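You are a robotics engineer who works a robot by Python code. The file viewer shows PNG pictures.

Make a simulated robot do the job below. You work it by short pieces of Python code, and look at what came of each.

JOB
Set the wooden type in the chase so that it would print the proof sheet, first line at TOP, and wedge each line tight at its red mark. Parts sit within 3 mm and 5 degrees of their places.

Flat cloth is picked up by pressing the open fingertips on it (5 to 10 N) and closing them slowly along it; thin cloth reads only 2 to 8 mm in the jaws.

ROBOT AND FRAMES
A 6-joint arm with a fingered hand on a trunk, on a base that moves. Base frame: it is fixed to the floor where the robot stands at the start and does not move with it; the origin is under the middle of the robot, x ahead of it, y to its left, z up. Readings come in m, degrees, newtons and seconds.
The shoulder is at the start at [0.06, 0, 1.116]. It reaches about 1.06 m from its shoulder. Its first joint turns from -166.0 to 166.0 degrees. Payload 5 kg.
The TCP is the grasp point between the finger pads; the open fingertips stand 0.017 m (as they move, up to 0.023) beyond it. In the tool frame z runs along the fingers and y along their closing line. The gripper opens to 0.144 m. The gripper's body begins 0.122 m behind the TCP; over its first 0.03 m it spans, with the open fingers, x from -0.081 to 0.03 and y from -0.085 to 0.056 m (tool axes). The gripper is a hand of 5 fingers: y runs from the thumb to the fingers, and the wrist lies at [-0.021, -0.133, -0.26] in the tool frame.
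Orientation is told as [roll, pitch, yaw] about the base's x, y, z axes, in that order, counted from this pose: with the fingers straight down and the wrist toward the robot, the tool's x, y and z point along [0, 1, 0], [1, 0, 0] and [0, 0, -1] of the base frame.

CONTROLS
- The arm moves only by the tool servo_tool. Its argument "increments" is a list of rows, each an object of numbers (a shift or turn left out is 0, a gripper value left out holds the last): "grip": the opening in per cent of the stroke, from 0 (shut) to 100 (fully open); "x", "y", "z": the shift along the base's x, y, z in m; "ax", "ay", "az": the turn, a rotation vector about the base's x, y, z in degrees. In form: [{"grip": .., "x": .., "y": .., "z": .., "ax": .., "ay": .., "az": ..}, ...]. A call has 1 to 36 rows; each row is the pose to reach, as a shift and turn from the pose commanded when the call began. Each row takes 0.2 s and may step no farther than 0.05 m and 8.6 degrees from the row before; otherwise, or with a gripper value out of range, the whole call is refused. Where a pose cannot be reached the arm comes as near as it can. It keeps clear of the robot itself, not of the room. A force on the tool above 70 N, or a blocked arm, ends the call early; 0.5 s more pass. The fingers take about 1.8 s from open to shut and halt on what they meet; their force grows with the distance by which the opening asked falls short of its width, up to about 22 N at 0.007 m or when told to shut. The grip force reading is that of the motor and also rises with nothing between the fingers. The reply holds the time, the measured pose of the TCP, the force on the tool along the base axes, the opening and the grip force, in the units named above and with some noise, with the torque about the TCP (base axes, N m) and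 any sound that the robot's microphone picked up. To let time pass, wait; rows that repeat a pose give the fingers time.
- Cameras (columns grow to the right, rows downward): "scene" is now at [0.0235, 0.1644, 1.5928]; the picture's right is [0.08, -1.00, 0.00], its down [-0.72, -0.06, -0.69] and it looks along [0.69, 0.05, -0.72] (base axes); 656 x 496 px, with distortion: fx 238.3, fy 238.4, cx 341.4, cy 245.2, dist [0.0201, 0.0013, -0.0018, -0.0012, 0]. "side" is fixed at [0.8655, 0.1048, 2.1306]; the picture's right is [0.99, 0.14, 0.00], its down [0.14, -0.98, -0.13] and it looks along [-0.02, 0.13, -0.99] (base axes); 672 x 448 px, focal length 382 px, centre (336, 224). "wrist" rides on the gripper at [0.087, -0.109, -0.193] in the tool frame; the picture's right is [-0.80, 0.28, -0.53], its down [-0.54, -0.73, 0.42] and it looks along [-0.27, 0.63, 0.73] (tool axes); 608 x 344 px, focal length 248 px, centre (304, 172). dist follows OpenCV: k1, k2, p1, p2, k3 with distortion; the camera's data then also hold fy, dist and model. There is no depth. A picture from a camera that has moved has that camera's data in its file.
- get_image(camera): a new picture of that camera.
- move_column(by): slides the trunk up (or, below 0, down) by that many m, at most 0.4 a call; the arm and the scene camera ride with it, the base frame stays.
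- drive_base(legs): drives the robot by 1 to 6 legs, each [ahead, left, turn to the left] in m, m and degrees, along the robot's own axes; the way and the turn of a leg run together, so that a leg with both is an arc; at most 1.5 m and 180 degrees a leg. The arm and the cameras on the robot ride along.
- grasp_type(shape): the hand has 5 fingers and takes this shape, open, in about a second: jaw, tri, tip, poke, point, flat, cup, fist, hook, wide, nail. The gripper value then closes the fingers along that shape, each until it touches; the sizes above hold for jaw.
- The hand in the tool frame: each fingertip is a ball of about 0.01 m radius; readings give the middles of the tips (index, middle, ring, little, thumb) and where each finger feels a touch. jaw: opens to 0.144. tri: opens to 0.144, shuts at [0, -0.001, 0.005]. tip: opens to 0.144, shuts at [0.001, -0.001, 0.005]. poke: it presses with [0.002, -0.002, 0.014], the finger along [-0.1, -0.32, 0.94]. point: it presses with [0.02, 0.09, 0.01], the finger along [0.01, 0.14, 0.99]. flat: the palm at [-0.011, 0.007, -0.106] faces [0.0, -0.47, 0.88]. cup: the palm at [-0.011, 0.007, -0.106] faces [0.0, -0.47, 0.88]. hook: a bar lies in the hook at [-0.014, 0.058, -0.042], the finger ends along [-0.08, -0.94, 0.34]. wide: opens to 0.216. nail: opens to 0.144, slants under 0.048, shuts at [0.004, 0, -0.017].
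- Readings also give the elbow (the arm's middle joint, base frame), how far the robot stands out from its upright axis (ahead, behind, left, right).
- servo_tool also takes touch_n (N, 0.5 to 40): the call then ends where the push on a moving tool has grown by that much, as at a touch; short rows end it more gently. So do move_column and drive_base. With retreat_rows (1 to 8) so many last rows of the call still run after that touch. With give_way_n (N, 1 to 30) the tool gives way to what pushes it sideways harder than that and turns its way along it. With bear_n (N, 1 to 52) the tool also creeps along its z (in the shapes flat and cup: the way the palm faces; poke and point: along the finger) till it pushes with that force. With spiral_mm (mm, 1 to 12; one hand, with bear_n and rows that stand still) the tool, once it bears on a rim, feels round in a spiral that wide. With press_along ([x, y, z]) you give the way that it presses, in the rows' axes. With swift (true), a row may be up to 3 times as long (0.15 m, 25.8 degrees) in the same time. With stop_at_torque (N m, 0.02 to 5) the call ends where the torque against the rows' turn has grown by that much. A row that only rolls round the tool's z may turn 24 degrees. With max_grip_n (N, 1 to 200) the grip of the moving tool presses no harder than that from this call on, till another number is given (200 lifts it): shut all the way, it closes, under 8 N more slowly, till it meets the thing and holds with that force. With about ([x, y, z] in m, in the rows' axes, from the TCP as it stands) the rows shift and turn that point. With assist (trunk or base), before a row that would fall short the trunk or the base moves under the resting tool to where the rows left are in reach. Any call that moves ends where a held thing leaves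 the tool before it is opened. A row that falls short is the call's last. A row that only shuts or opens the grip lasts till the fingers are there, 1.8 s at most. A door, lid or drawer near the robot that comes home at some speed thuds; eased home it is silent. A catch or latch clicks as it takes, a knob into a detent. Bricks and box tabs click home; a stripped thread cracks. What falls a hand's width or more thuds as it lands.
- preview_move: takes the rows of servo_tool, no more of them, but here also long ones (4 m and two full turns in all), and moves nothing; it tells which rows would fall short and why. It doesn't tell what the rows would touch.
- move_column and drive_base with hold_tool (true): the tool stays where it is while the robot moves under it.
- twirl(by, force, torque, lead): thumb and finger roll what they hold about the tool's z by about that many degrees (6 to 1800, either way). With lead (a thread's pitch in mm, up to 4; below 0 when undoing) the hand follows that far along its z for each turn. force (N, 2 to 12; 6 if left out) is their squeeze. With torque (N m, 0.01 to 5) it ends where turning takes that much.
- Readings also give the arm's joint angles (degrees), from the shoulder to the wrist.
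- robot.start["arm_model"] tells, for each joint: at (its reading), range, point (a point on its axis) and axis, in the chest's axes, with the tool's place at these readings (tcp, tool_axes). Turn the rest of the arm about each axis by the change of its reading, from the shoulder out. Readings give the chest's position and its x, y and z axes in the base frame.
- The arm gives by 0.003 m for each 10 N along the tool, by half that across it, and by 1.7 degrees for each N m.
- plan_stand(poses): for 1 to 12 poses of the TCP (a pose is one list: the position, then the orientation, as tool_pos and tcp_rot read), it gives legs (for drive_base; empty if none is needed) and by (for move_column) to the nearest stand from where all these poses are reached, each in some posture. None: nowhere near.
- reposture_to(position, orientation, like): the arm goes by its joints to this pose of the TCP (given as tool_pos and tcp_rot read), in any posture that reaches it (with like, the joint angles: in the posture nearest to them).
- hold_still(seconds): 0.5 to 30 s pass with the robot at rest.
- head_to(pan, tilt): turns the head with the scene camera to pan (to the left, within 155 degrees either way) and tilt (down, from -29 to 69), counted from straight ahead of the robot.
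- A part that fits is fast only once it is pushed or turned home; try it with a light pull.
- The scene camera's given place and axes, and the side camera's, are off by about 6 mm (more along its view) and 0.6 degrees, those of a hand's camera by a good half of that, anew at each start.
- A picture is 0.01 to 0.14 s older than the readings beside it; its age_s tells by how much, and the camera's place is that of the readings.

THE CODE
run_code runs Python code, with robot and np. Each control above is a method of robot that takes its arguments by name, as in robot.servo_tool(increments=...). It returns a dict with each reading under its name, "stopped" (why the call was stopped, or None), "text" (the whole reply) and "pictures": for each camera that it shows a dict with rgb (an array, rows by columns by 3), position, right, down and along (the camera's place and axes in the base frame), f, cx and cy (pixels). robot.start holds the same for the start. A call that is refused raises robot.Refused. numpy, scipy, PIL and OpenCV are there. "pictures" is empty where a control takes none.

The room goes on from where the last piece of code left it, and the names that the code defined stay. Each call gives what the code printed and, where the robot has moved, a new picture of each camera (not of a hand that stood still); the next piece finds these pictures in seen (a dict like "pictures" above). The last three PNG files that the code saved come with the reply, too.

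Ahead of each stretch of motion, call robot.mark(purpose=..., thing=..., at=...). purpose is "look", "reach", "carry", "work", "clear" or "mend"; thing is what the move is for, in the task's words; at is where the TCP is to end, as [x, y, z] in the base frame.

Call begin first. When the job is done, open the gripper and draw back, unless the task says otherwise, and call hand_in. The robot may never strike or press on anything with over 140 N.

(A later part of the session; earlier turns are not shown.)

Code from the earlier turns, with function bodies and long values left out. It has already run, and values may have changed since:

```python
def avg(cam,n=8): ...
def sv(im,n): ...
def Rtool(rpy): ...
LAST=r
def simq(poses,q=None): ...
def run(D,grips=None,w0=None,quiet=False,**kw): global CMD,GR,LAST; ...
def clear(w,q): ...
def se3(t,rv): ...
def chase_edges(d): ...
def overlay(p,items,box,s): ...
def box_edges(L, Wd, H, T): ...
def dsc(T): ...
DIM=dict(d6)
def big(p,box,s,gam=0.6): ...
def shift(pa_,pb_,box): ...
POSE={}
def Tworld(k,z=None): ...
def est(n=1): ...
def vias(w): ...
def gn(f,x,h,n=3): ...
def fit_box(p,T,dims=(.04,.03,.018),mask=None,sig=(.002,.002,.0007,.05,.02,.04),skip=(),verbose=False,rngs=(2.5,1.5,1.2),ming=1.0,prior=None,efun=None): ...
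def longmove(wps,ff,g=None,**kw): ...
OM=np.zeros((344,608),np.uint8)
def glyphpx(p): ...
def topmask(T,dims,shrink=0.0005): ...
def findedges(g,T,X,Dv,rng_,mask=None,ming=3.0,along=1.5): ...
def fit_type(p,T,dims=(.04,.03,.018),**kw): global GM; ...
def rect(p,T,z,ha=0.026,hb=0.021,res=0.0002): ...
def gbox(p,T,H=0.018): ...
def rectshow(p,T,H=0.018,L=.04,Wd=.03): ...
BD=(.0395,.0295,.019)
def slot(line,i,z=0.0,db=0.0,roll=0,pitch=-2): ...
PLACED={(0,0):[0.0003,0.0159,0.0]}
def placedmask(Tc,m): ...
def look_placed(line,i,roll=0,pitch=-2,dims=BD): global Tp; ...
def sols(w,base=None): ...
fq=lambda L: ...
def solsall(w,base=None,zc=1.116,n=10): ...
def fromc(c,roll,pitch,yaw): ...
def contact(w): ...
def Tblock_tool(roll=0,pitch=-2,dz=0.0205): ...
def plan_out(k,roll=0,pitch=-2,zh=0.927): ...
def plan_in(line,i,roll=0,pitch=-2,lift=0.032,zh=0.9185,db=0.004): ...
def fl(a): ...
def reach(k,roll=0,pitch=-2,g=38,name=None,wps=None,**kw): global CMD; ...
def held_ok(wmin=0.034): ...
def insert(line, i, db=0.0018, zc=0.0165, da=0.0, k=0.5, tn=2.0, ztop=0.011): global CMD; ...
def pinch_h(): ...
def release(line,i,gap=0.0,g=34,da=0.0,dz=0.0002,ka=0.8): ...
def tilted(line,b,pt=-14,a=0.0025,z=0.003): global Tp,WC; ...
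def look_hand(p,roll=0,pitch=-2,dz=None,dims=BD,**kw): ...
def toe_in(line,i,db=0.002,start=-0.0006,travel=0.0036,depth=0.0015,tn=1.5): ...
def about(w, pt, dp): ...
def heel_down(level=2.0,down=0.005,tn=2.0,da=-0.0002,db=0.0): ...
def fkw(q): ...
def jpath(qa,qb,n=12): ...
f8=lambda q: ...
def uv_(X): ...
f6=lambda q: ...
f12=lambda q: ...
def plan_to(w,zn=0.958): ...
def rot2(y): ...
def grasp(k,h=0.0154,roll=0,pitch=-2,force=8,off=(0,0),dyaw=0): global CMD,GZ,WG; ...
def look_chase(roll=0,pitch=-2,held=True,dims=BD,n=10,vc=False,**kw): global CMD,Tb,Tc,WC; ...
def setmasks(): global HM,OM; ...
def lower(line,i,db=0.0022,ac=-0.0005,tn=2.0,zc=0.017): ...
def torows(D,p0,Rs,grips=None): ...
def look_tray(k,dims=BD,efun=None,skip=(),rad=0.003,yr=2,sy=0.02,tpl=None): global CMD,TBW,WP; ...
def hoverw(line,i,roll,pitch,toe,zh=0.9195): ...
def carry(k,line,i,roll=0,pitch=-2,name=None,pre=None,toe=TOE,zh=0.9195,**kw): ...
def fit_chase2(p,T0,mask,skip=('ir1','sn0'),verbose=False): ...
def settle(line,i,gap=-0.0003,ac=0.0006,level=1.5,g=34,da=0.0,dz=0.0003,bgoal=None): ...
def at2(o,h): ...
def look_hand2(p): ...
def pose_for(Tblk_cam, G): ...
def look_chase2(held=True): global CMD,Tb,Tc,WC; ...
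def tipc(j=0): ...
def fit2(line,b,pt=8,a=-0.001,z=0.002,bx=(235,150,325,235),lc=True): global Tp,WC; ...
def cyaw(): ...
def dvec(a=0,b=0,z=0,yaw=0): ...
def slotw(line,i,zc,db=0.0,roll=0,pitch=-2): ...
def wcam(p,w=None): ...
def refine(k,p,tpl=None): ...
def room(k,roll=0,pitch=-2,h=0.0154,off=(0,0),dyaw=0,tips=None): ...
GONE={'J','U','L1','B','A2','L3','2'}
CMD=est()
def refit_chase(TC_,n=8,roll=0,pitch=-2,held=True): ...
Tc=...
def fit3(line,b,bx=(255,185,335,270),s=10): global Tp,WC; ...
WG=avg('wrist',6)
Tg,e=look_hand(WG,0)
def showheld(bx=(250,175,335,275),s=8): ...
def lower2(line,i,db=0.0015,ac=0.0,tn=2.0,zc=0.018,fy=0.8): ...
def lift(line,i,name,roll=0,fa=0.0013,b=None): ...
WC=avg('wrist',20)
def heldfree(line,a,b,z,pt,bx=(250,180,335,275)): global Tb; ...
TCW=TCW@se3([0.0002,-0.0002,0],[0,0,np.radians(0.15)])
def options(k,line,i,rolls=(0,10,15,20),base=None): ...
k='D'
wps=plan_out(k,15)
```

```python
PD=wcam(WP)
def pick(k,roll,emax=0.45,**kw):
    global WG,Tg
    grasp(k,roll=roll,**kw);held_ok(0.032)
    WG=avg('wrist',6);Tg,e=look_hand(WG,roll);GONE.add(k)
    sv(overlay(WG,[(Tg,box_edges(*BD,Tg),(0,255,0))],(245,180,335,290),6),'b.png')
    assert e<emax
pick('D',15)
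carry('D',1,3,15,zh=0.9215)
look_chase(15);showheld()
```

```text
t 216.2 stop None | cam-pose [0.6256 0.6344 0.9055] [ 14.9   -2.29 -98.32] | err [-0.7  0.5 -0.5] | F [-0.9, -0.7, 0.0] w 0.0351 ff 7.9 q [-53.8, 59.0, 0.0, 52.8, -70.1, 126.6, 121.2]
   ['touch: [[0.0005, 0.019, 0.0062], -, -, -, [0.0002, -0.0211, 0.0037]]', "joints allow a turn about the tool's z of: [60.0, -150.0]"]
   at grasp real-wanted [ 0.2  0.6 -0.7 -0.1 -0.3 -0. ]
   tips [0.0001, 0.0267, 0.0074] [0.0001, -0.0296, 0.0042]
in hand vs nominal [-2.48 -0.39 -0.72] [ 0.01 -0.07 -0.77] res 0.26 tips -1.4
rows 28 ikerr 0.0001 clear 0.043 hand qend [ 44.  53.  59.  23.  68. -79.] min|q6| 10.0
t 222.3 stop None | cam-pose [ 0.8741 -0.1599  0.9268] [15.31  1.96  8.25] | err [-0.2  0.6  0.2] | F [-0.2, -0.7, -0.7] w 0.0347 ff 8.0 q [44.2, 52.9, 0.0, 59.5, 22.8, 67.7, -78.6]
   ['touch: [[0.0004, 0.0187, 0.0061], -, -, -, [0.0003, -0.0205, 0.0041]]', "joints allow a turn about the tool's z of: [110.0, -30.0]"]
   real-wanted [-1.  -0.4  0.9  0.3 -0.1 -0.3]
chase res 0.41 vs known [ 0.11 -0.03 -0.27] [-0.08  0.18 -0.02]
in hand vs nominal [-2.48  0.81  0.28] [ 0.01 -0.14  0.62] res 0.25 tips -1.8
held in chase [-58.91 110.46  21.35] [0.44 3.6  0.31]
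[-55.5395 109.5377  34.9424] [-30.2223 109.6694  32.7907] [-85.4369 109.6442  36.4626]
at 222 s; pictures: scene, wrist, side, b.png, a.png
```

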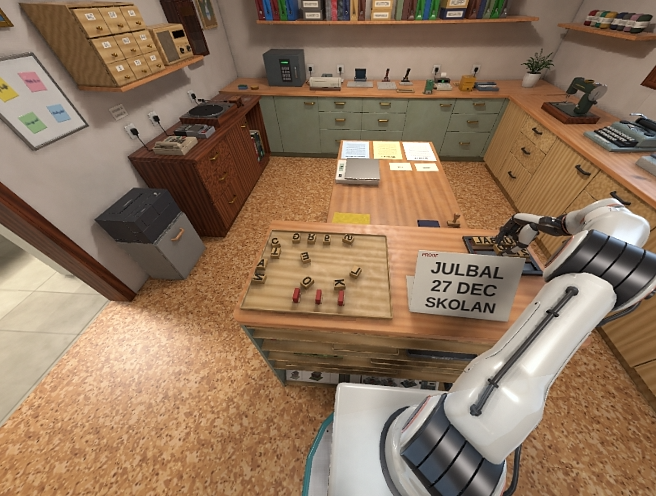

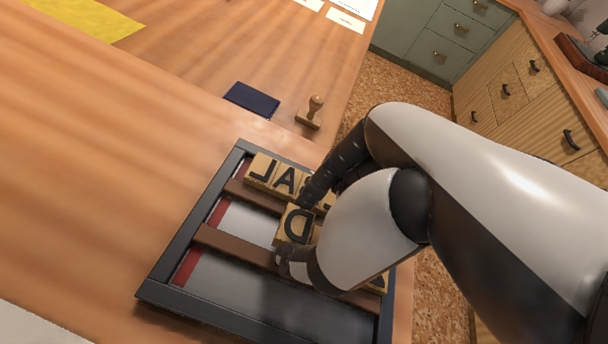

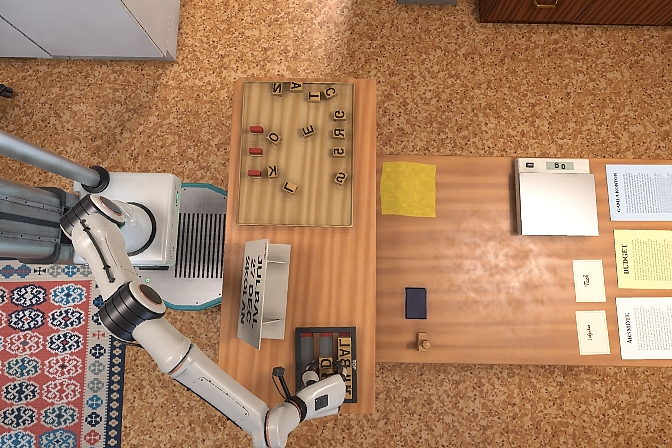

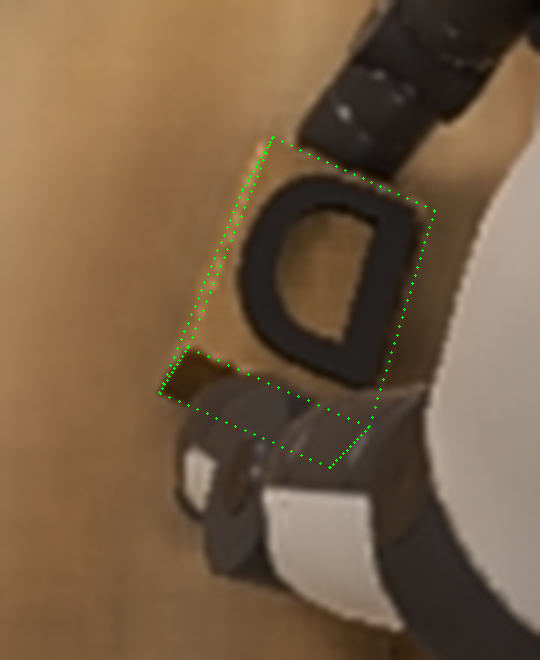

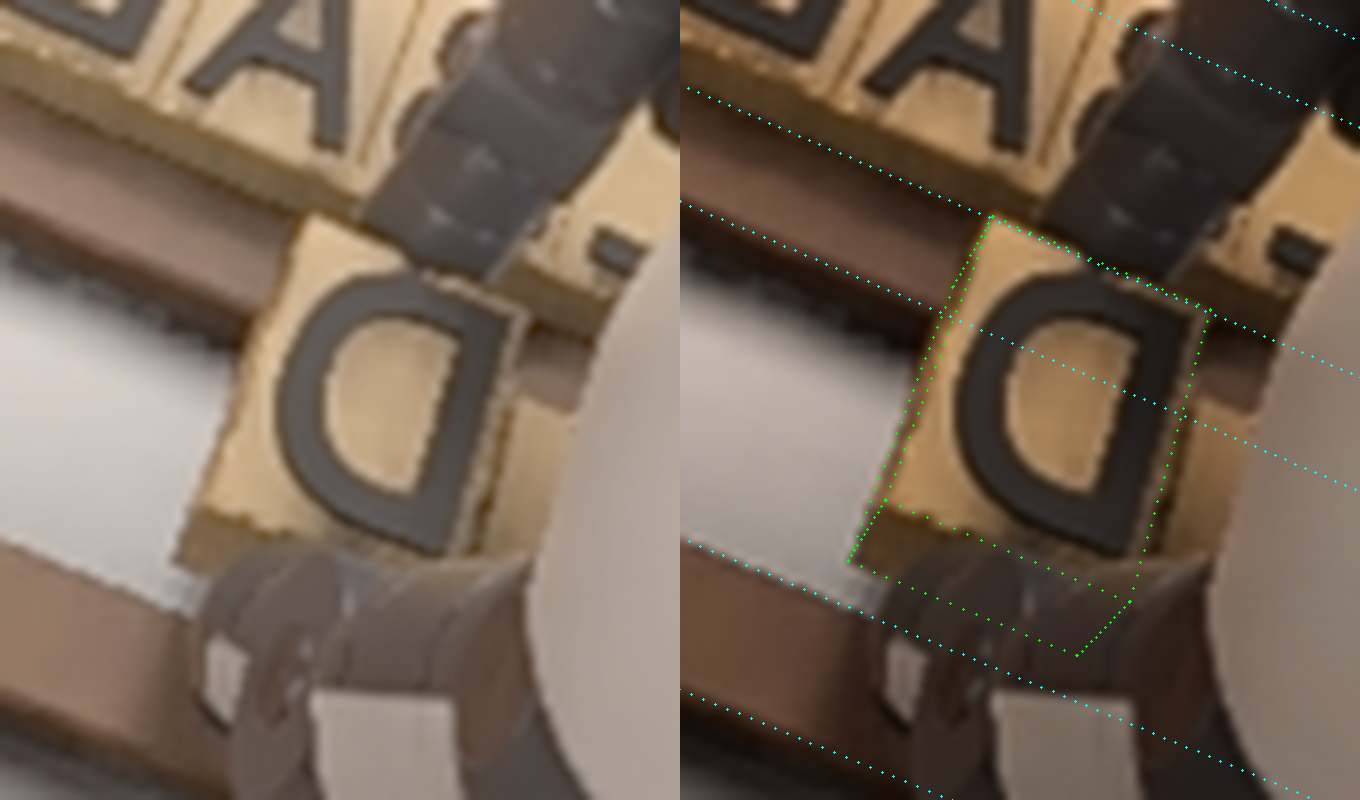

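```python
lower(1,3,db=0.0022,ac=-0.0005)
look_chase(15);showheld()
```

```text
shift [ 0.9 -3.3  0.  -0.  -0.  -0.3]
t 224.4 stop stopped in row 8: the force on the tool changed by as much as was asked; the commanded pose now lies on the row's line, as far along as the tool got | cam-pose [ 0.8775 -0.166   0.9133] [14.98  1.78  8.19] | err [ 2.3 -1.7  3.3] | F [0.7, -1.0, 1.8] w 0.0344 ff 8.2 q [44.3, 54.6, 0.0, 58.5, 23.3, 66.9, -79.2]
   ['touch: [[-0.0011, 0.0203, 0.007], -, -, -, [-0.0001, -0.0208, 0.0044]]', "joints allow a turn about the tool's z of: [110.0, -20.0]", "stopped in row 8: the force on the tool changed by as much as was asked; the commanded pose now lies on the row's line, as far along as the tool got"]
chase res 0.29 vs known [ 0.18 -0.26  0.91] [-0.08  0.22 -0.43]
in hand vs nominal [-2.48  0.74 -0.3 ] [-0.54 -0.31 -0.3 ] res 0.38 tips -1.8
held in chase [-56.84 105.39   5.93] [-0.49  3.27 -0.21]
[-53.4694 104.6428  20.1071] [-28.1472 104.9496  18.033 ] [-83.3713 104.5367  21.5342]
at 224 s; pictures: scene, wrist, side, a.png
```

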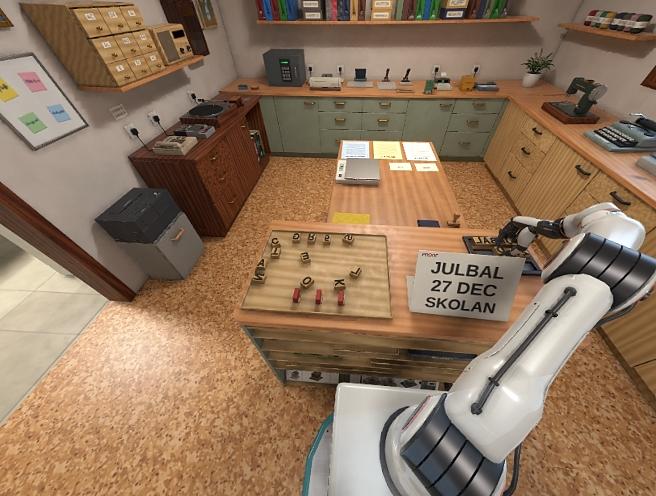

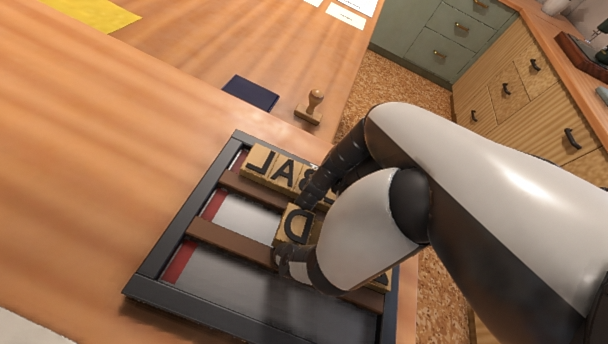

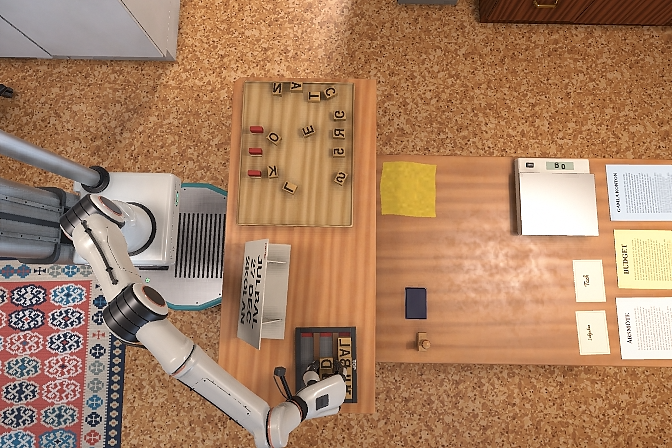

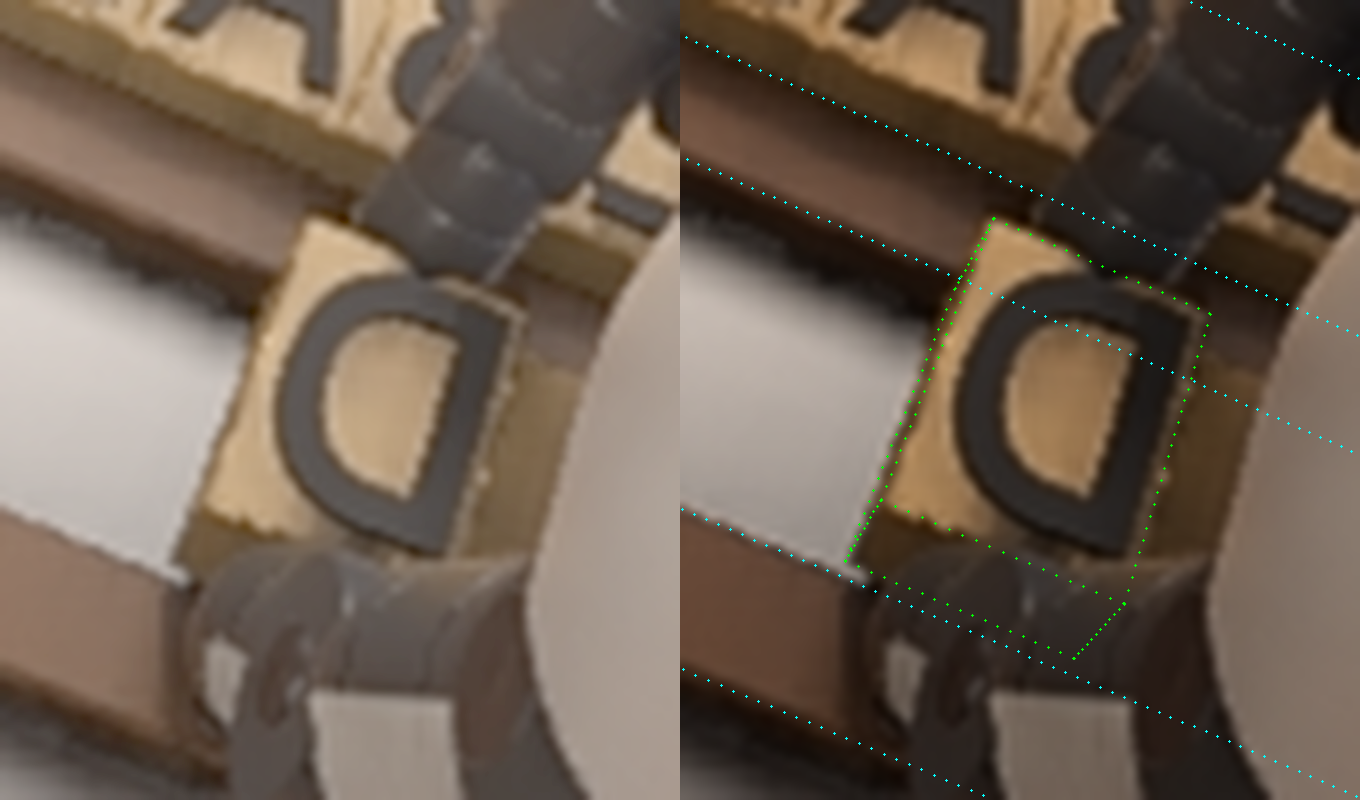

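```python
settle(1,3,gap=0.0002,ac=0.0006,level=1.8,g=33,da=-0.003,dz=0.0004)
look_placed(1,3,15);print(pinch_h(),tipc(0),tipc(4));fit3(1,0.105)
```

```text
slide -0.3, across -0.6
t 226.4 stop None | cam-pose [ 0.8709 -0.1643  0.9122] [15.09  0.21  8.18] | err [-2.2  2.3 -0.8] | F [-2.2, -1.6, 1.8] w 0.0498 ff 0.0 q [44.9, 53.0, 0.0, 62.0, 26.5, 65.2, -81.8]
   ['touch: [[-0.0028, 0.0416, 0.0069], -, -, -, -]', "joints allow a turn about the tool's z of: [120.0, -30.0]"]
chase res 0.48 vs known [-0.25 -0.03  0.01] [0.01 0.1  0.15]
{'ty1': (24, 0.14), 'by1': (24, -0.13), 'v11': (12, -0.03), 'v-11': (12, 0.25)}
placed 1 3 [-57.55 104.68  -0.93] [-0.06  0.01 -0.02] res 0.29
[-58.9986 106.6751  20.1153] [-26.2208 107.0819  20.8198] [-94.2268 106.5705  21.4615]
(array([-59.7 , 104.64,  -0.99]), array([-0.59,  4.99, -0.18])) 0.33
(array([-57.15, 104.89,   3.51]), array([-0.62, -7.89,  0.04])) 0.28
(array([-60.89, 105.02,   3.8 ]), array([-0.74, 12.4 , -0.8 ])) 0.29
at 226 s; pictures: scene, wrist, side, a.png
```

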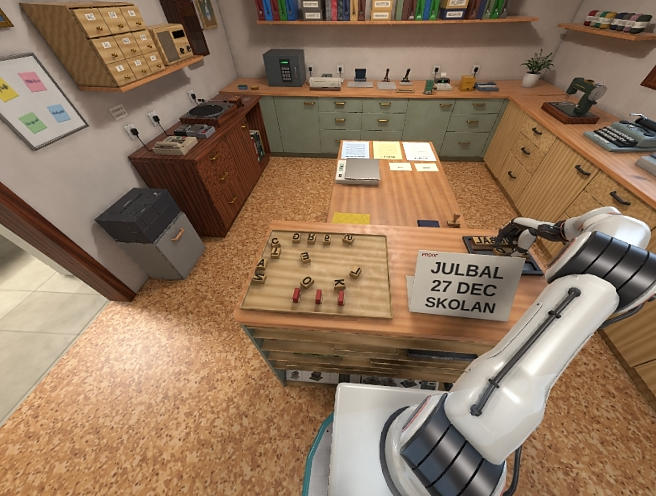

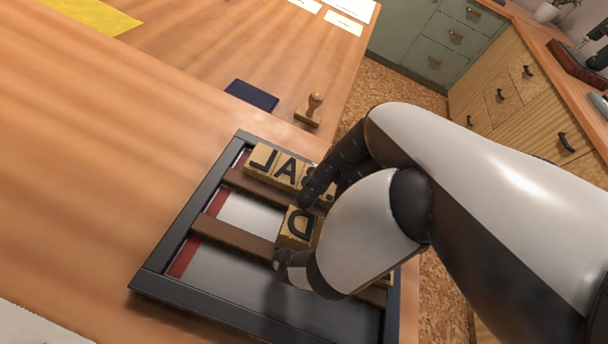

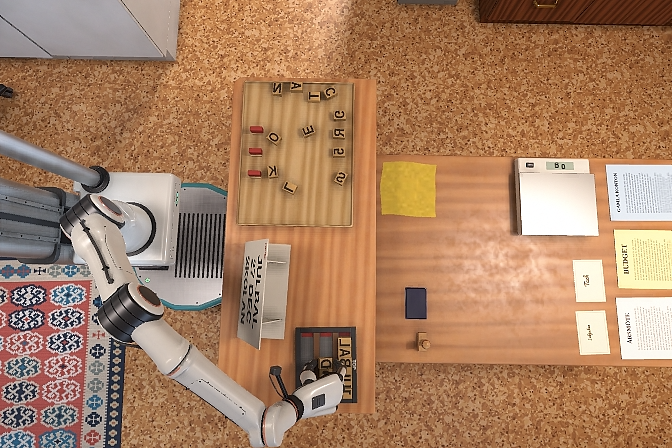

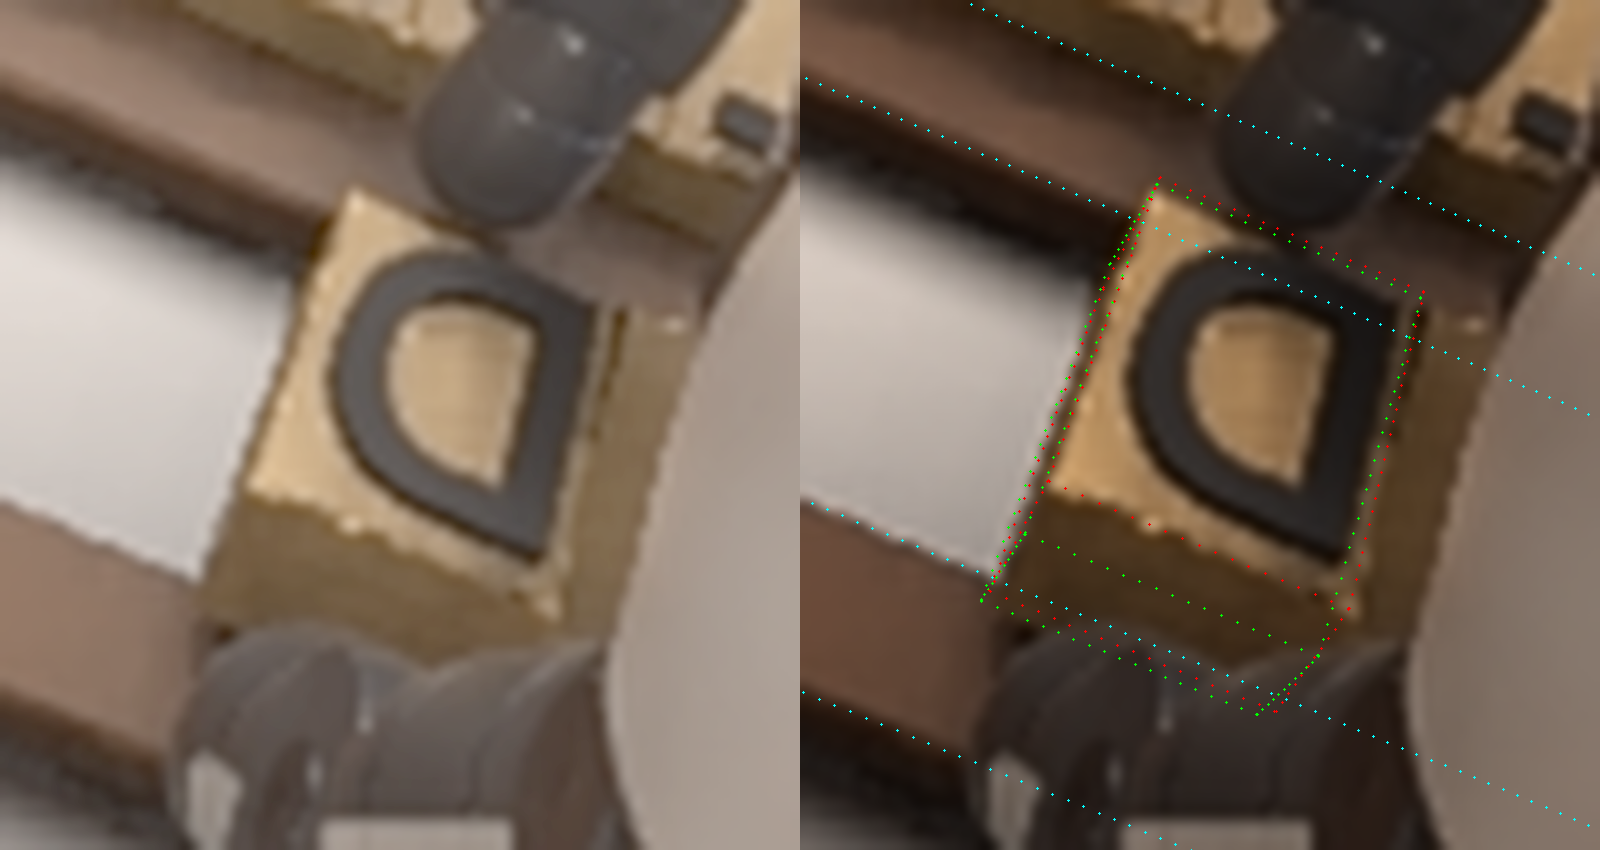

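```python
del PLACED[1,3]
for a_ in(-0.0015,-0.003):
    T0=Tc@se3([a_-0.058,0.105,0.0036],[0,np.radians(13.5),0])
    Tp,e=fit_type(WC,T0,BD,mask=OM,sig=(.002,.002,.0003,.01,.02,.04),verbose=True);Q=np.linalg.inv(Tc)@Tp;print(dsc(Q),round(e,2))
    print({nm:np.round((Q@np.r_[x,1])[:3]*1e3,1) for nm,x in dict(farbot=[.02,0,0],nearbot=[-.02,0,0],fartop=[.02,0,.019],neartop=[-.02,0,.019]).items()})
bx=(255,185,335,270)
sv(overlay(WC,[(Tp,box_edges(*BD,Tp),(0,255,0)),(Tc,chase_edges(DIM),(0,255,255))],bx,10),'a.png')
print(CMD,LAST['fingertips'])
```

```text
{'ty1': (25, 0.33), 'by1': (25, 0.06), 'v11': (10, 0.15), 'tx-1': (19, 0.24), 'ty-1': (10, -0.78), 'bx-1': (2, -0.35), 'v-11': (11, 0.29), 'v-1-1': (1, -1.09)}
(array([-60.2 , 104.91,   3.92]), array([-0.28, 11.39, -0.94])) 0.29
{'farbot': array([-40.6, 104.6,  -0. ]), 'nearbot': array([-79.8, 105.2,   7.9]), 'fartop': array([-36.8, 104.6,  18.6]), 'neartop': array([-76.1, 105.3,  26.5])}
{'tx1': (1, 0.0), 'ty1': (26, 0.18), 'by1': (26, -0.05), 'v11': (12, -0.13), 'tx-1': (18, -0.18), 'ty-1': (5, -0.27), 'bx-1': (2, 0.23), 'v-11': (9, 0.73), 'v-1-1': (2, -0.51)}
(array([-63.28, 104.94,   4.35]), array([-0.33, 16.04, -0.19])) 0.18
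{'farbot': array([-44.1, 104.9,  -1.2]), 'nearbot': array([-82.5, 105. ,   9.9]), 'fartop': array([-38.8, 105. ,  17.1]), 'neartop': array([-77.3, 105.1,  28.1])}
[ 0.8708 -0.1644  0.9125 15.0539  0.2869  8.1852] [[0.0009, 0.0331, 0.0042], [-0.0123, -0.0059, -0.0691], [-0.0357, -0.0098, -0.0794], [-0.0518, -0.012, -0.0882], [-0.0001, -0.0349, 0.0035]]
at 226 s; pictures: a.png
```

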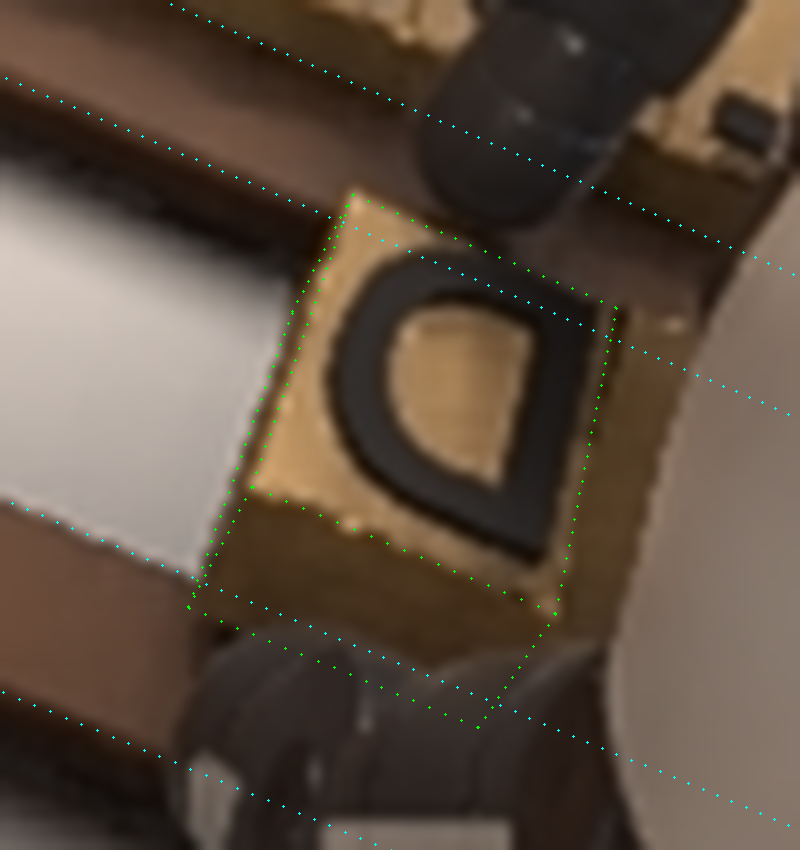

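```python
def tippath(j,path,**kw):
    # path: (a,b,z in mm of the chase frame, pitch change) for the middle of fingertip j
    t0=tipc(j);pw_=CMD[:3]+Rtool(CMD[3:])@np.array(LAST['fingertips'][j])
    D=np.array([about(CMD,pw_,p_[3])+dvec(*((np.array(p_[:3])-t0)/1e3)) for p_ in path])
    Q,E=simq([(w_[:3],Rtool(w_[3:])) for w_ in D]);cl=min(clear(w_,q) for w_,q in zip(D,Q));print('ik %.4f'%E.max(),cl)
    assert E.max()<0.002 and cl[0]>0.02
    robot.mark(purpose=kw.pop('purpose','mend'),thing=kw.pop('thing'),at=fl(D[-1][:3]))
    return run(D,None,**kw)
tippath(4,[(-95.7,106.3,24.5,-0.5),(-93,106,31,-2.5),(-88,105.5,37,-5),(-83.5,105,37,-6),(-81.3,105,35.9,-6),(-79.5,105,35,-6),(-78.8,105,33.5,-6),(-78.5,105,32.2,-6),(-78.5,105,31.2,-6)],thing='type D',touch_n=8)
look_chase(15,-8,held=False);print(tipc(0),tipc(4));fit3(1,0.105,bx=(250,175,335,275),s=8)
```

```text
ik 0.0001 (np.float64(0.06142344972587684), 'cam')
t 229.0 stop None | cam-pose [ 0.887  -0.163   0.9262] [14.99 -5.68  8.25] | err [0.9 0.7 0.4] | F [0.4, 0.5, 0.2] w 0.0477 ff 0.1 q [45.5, 52.1, 0.0, 63.9, 34.6, 63.2, -87.9]
   ["joints allow a turn about the tool's z of: [120.0, -30.0]"]
chase res 0.32 vs known [-0.57 -0.31  1.95] [0.   0.18 0.11]
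[ -8.2818 104.7738  33.8915] [-77.3827 105.3049  29.4156]
(array([-57.49, 104.37,  -0.96]), array([-0.78,  1.44, -1.32])) 0.18
(array([-57.98, 104.84,   3.27]), array([ -0.52, -11.92,  -1.26])) 0.24
(array([-60.94, 104.87,   3.83]), array([-1.21, 14.54, -2.17])) 0.23
at 229 s; pictures: scene, wrist, side, a.png
```

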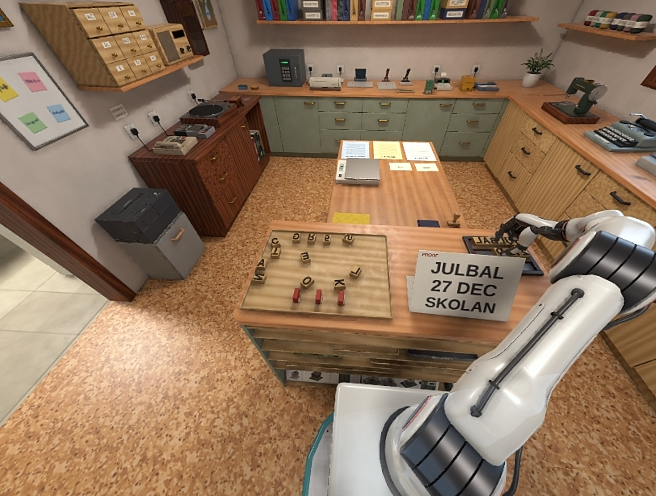

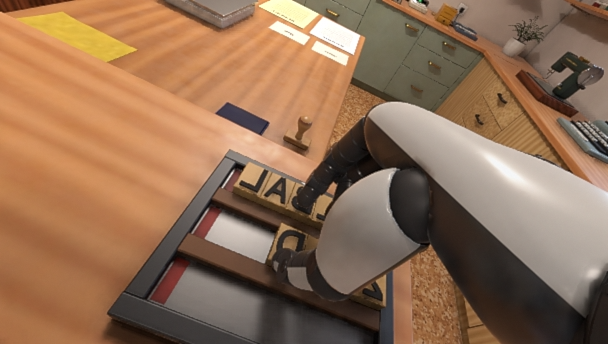

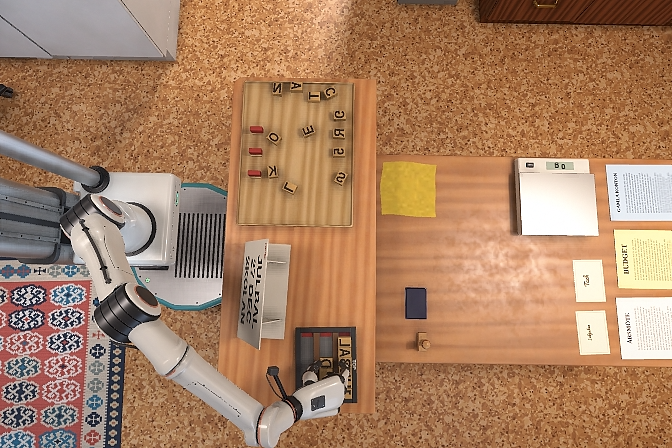

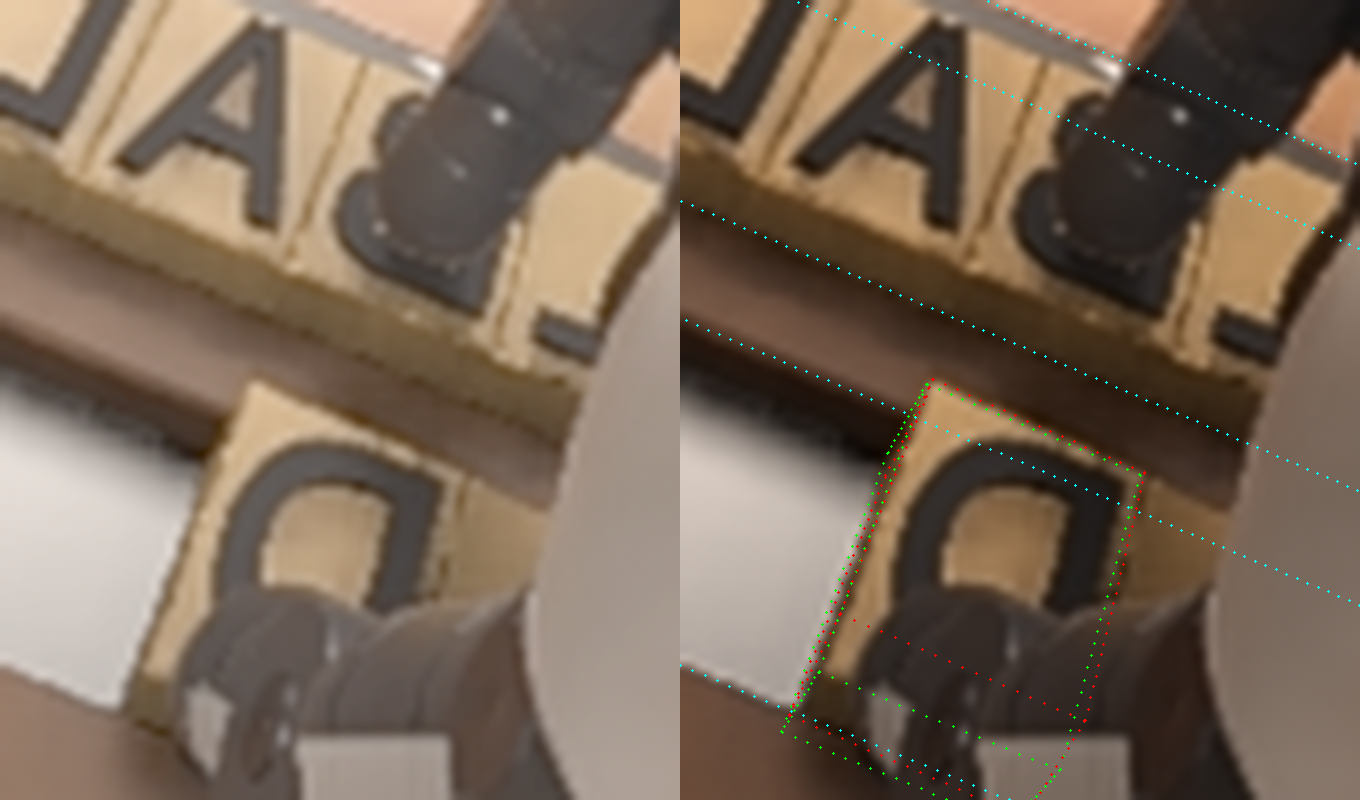

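```python
PLACED[1,3]=[-0.0578,0.1048,0]
k='E';wps=plan_out(k,20);wps[0]=CMD+dvec(-0.001,0.006,0.018)
print(np.round(wps,3))
reach('E',20,wps=wps)
look_tray('E');room('E',20)
```

```text
[[ 0.885 -0.158  0.944 15.035 -5.649  8.189]
 [ 0.896  0.009  0.962 17.517 -2.     8.956]
 [ 0.818  0.231  0.975 20.    -2.    13.111]
 [ 0.724  0.526  0.958 20.    -2.    29.978]
 [ 0.711  0.567  0.931 20.    -2.    31.445]]
rows 20 ikerr 0.0000 clear 0.049 arm4 qend [-22.  24. 110.  67.  21. -67.] min|q6| 21.0
t 234.3 stop None | cam-pose [0.7106 0.5684 0.929 ] [19.93 -1.95 31.23] | err [-1.1  1.8 -2. ] | F [-0.4, -0.7, 0.8] w 0.0543 ff 0.1 q [-22.0, 24.0, 0.0, 110.4, 67.9, 21.0, -67.3]
   ["joints allow a turn about the tool's z of: [0.0, -110.0]"]
   real-wanted [-0.4  1.2 -1.8 -0.1  0.1 -0.3]
   by glyph [ 0.7095  0.5675 32.2898] 0.28 0.76
E seen at [ 0.7098  0.5662 31.7424] change [-0.5 -2.1  0.3] res 0.19
   index centre to blocks [(15.4, 'E'), (92.5, 'T'), (107.0, 'C')] z 15.1 u,v 0.8053 0.4910
   thumb centre to blocks [(20.0, 'E'), (51.1, 'O'), (114.7, 'W1')] z 14.9 u,v 0.7371 0.4587
at 234 s; pictures: scene, wrist, side, a.png
```

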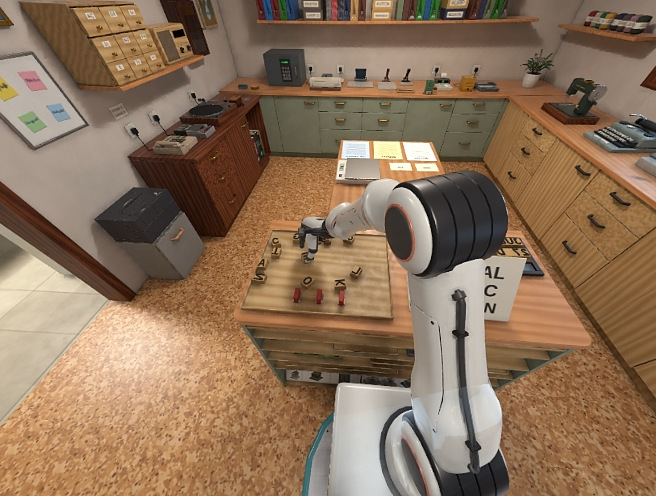

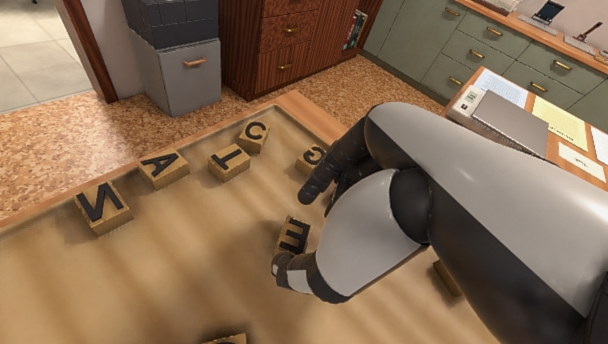

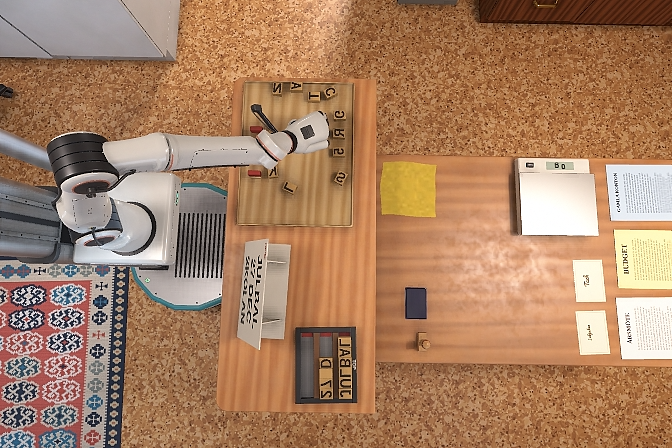

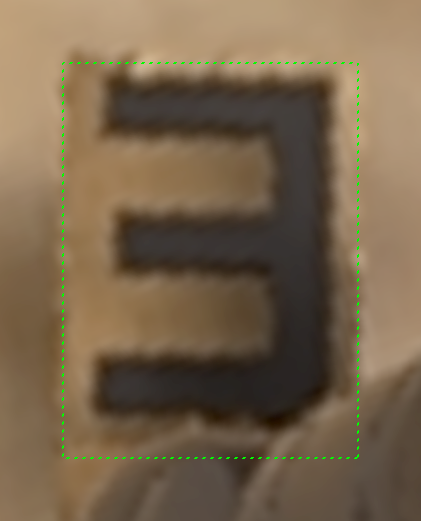

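```python
PE=wcam(WP)
POSE['E']=np.array([0.7097,0.5671,31.9])
pick('E',20,h=0.016)
carry('E',1,4,20,zh=0.9215)
look_chase(20);showheld()
```

```text
t 237.2 stop None | cam-pose [0.7098 0.5631 0.9061] [20.1  -2.33 31.94] | err [ 0.9 -1.5 -0.4] | F [0.1, -0.4, 0.2] w 0.0354 ff 8.3 q [-21.3, 26.4, 0.0, 111.2, 77.6, 21.5, -78.8]
   ['touch: [[0.0002, 0.0183, 0.0052], -, -, -, [0.0005, -0.0211, 0.0044]]', "joints allow a turn about the tool's z of: [0.0, -110.0]"]
   at grasp real-wanted [ 0.6 -1.3 -0.9  0.1 -0.3  0. ]
   tips [-0.0006, 0.0258, 0.0058] [0.0002, -0.0298, 0.0038]
in hand vs nominal [-3.01  1.35 -0.86] [ 0.15 -0.17 -0.74] res 0.22 tips -1.8
rows 20 ikerr 0.0000 clear 0.047 arm4 qend [ 44.  53.  61.  25.  71. -79.] min|q6| 21.0
t 242.3 stop None | cam-pose [ 0.8729 -0.1355  0.9274] [20.11  2.05  8.73] | err [ 2.1 -2.5  0.9] | F [0.2, -1.4, 1.1] w 0.0341 ff 7.6 q [43.6, 53.2, 0.0, 60.1, 24.2, 71.1, -78.7]
   ['touch: [[-0.0001, 0.0195, 0.0062], -, -, -, [-0.0002, -0.0198, 0.0037]]', "joints allow a turn about the tool's z of: [110.0, -30.0]"]
   real-wanted [ 1.3 -1.7  1.7  0.1  0.1  0.2]
chase res 0.44 vs known [ 0.17 -0.99 -0.05] [-0.1   0.14 -0.03]
in hand vs nominal [-2.54  0.77  0.25] [-0.06 -0.18  0.2 ] res 0.29 tips -1.8
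held in chase [-56.5  137.85  21.42] [0.2  3.75 0.43]
[-52.9841 137.0391  35.5111] [-27.5665 136.9215  33.508 ] [-83.0622 136.7633  37.5327]
at 242 s; pictures: scene, wrist, side, b.png, a.png
```

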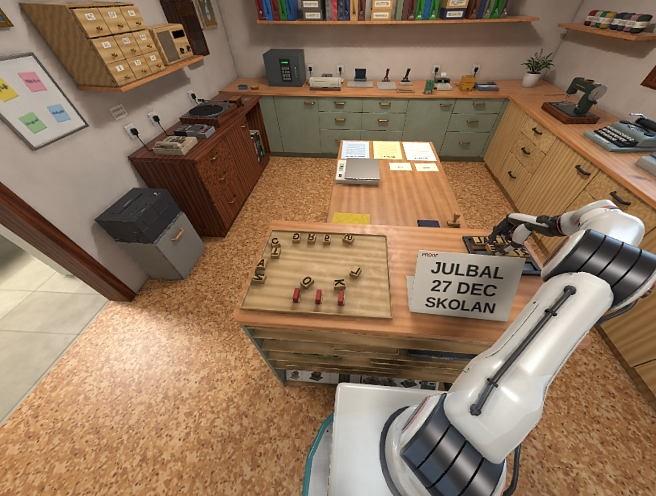

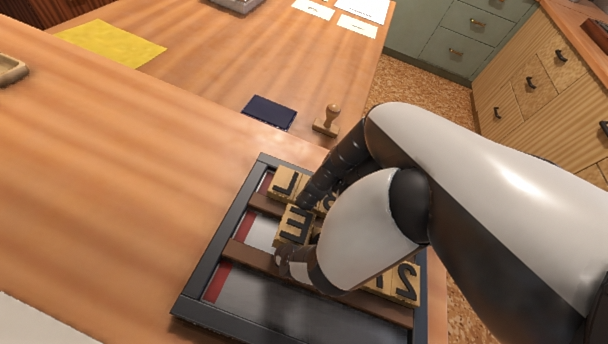

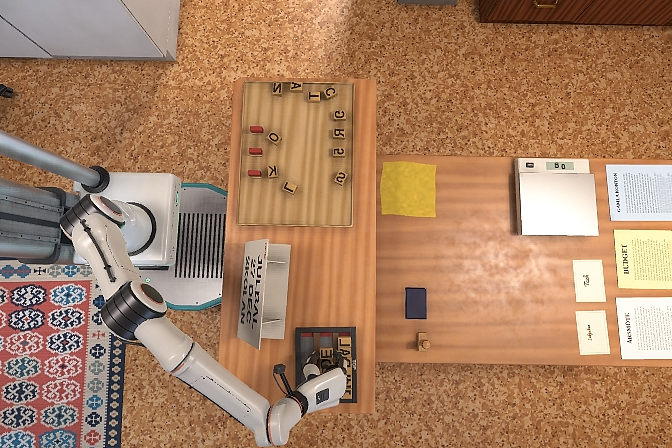

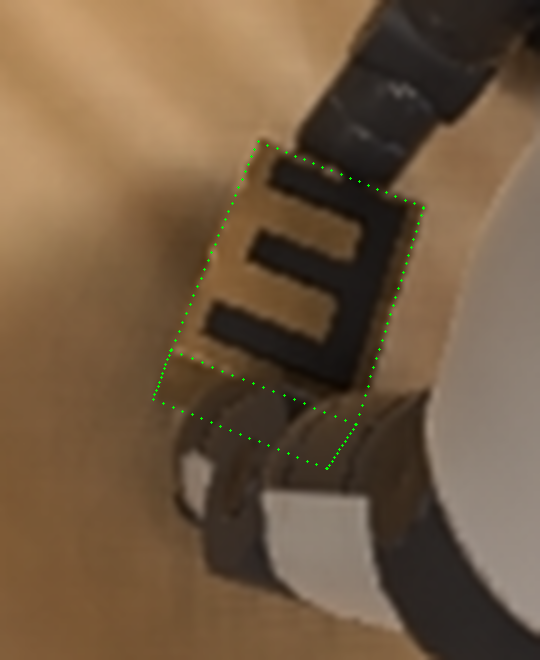

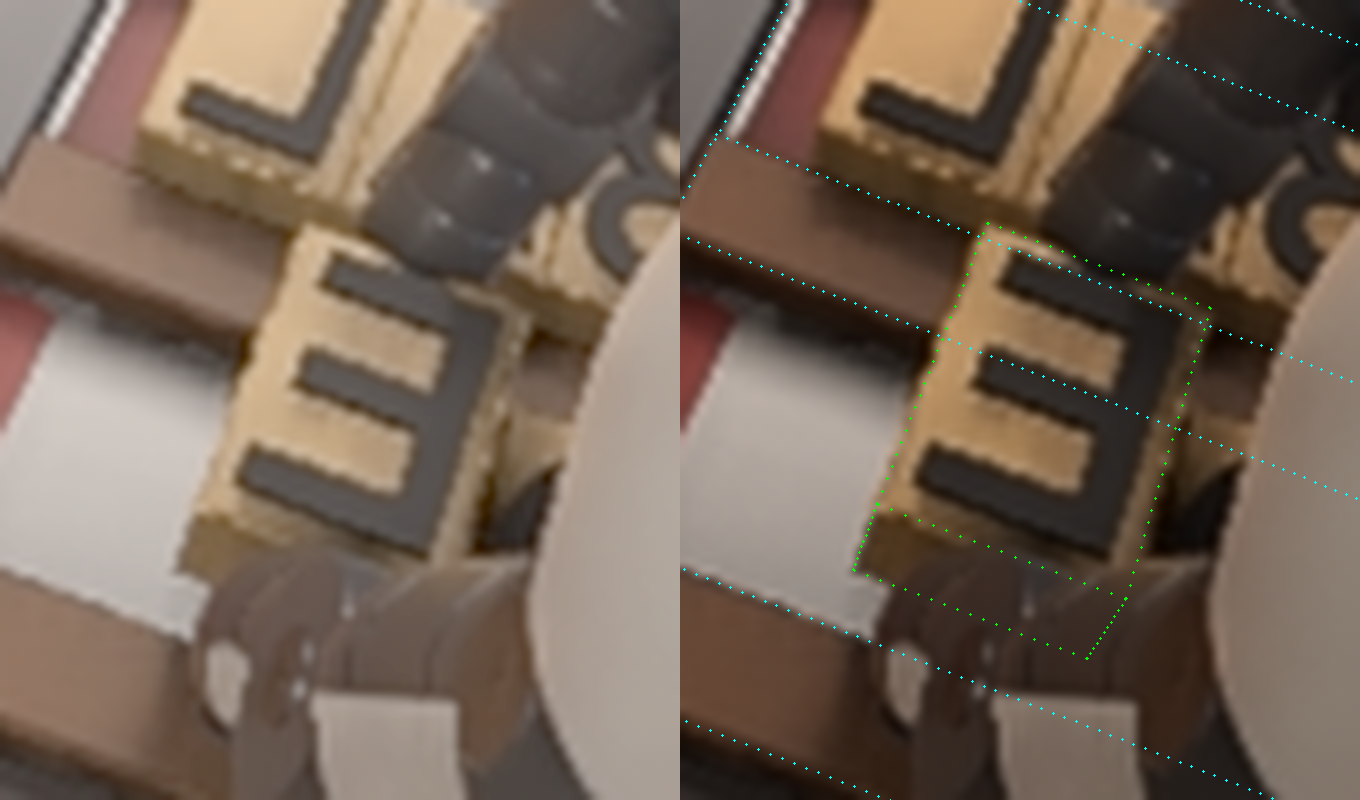

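```python
lower(1,4,db=0.002,ac=-0.0002)
look_chase(20);showheld()
```

```text
shift [-1.5 -1.3  0.  -0.  -0.  -0.4]
t 244.6 stop stopped in row 8: the force on the tool changed by as much as was asked; the commanded pose now lies on the row's line, as far along as the tool got | cam-pose [ 0.8709 -0.1335  0.913 ] [20.29  2.05  8.24] | err [-0.6  2.5  2.9] | F [0.5, -0.7, 0.6] w 0.0339 ff 7.7 q [43.8, 53.7, 0.0, 61.3, 25.6, 69.4, -79.2]
   ['touch: [[-0.001, 0.02, 0.0064], -, -, -, [-0.0006, -0.0215, 0.0049]]', "joints allow a turn about the tool's z of: [120.0, -30.0]", "stopped in row 8: the force on the tool changed by as much as was asked; the commanded pose now lies on the row's line, as far along as the tool got"]
chase res 0.47 vs known [0.12 0.3  0.33] [-0.03  0.12 -0.08]
in hand vs nominal [-2.56  0.85  0.31] [-0.15 -0.35  0.5 ] res 0.25 tips -1.8
held in chase [-58.48 137.51   6.5 ] [0.18 3.6  0.32]
[-54.9446 136.5747  20.528 ] [-29.5291 136.2745  18.5167] [-85.0233 136.5153  22.5591]
at 245 s; pictures: scene, wrist, side, a.png
```

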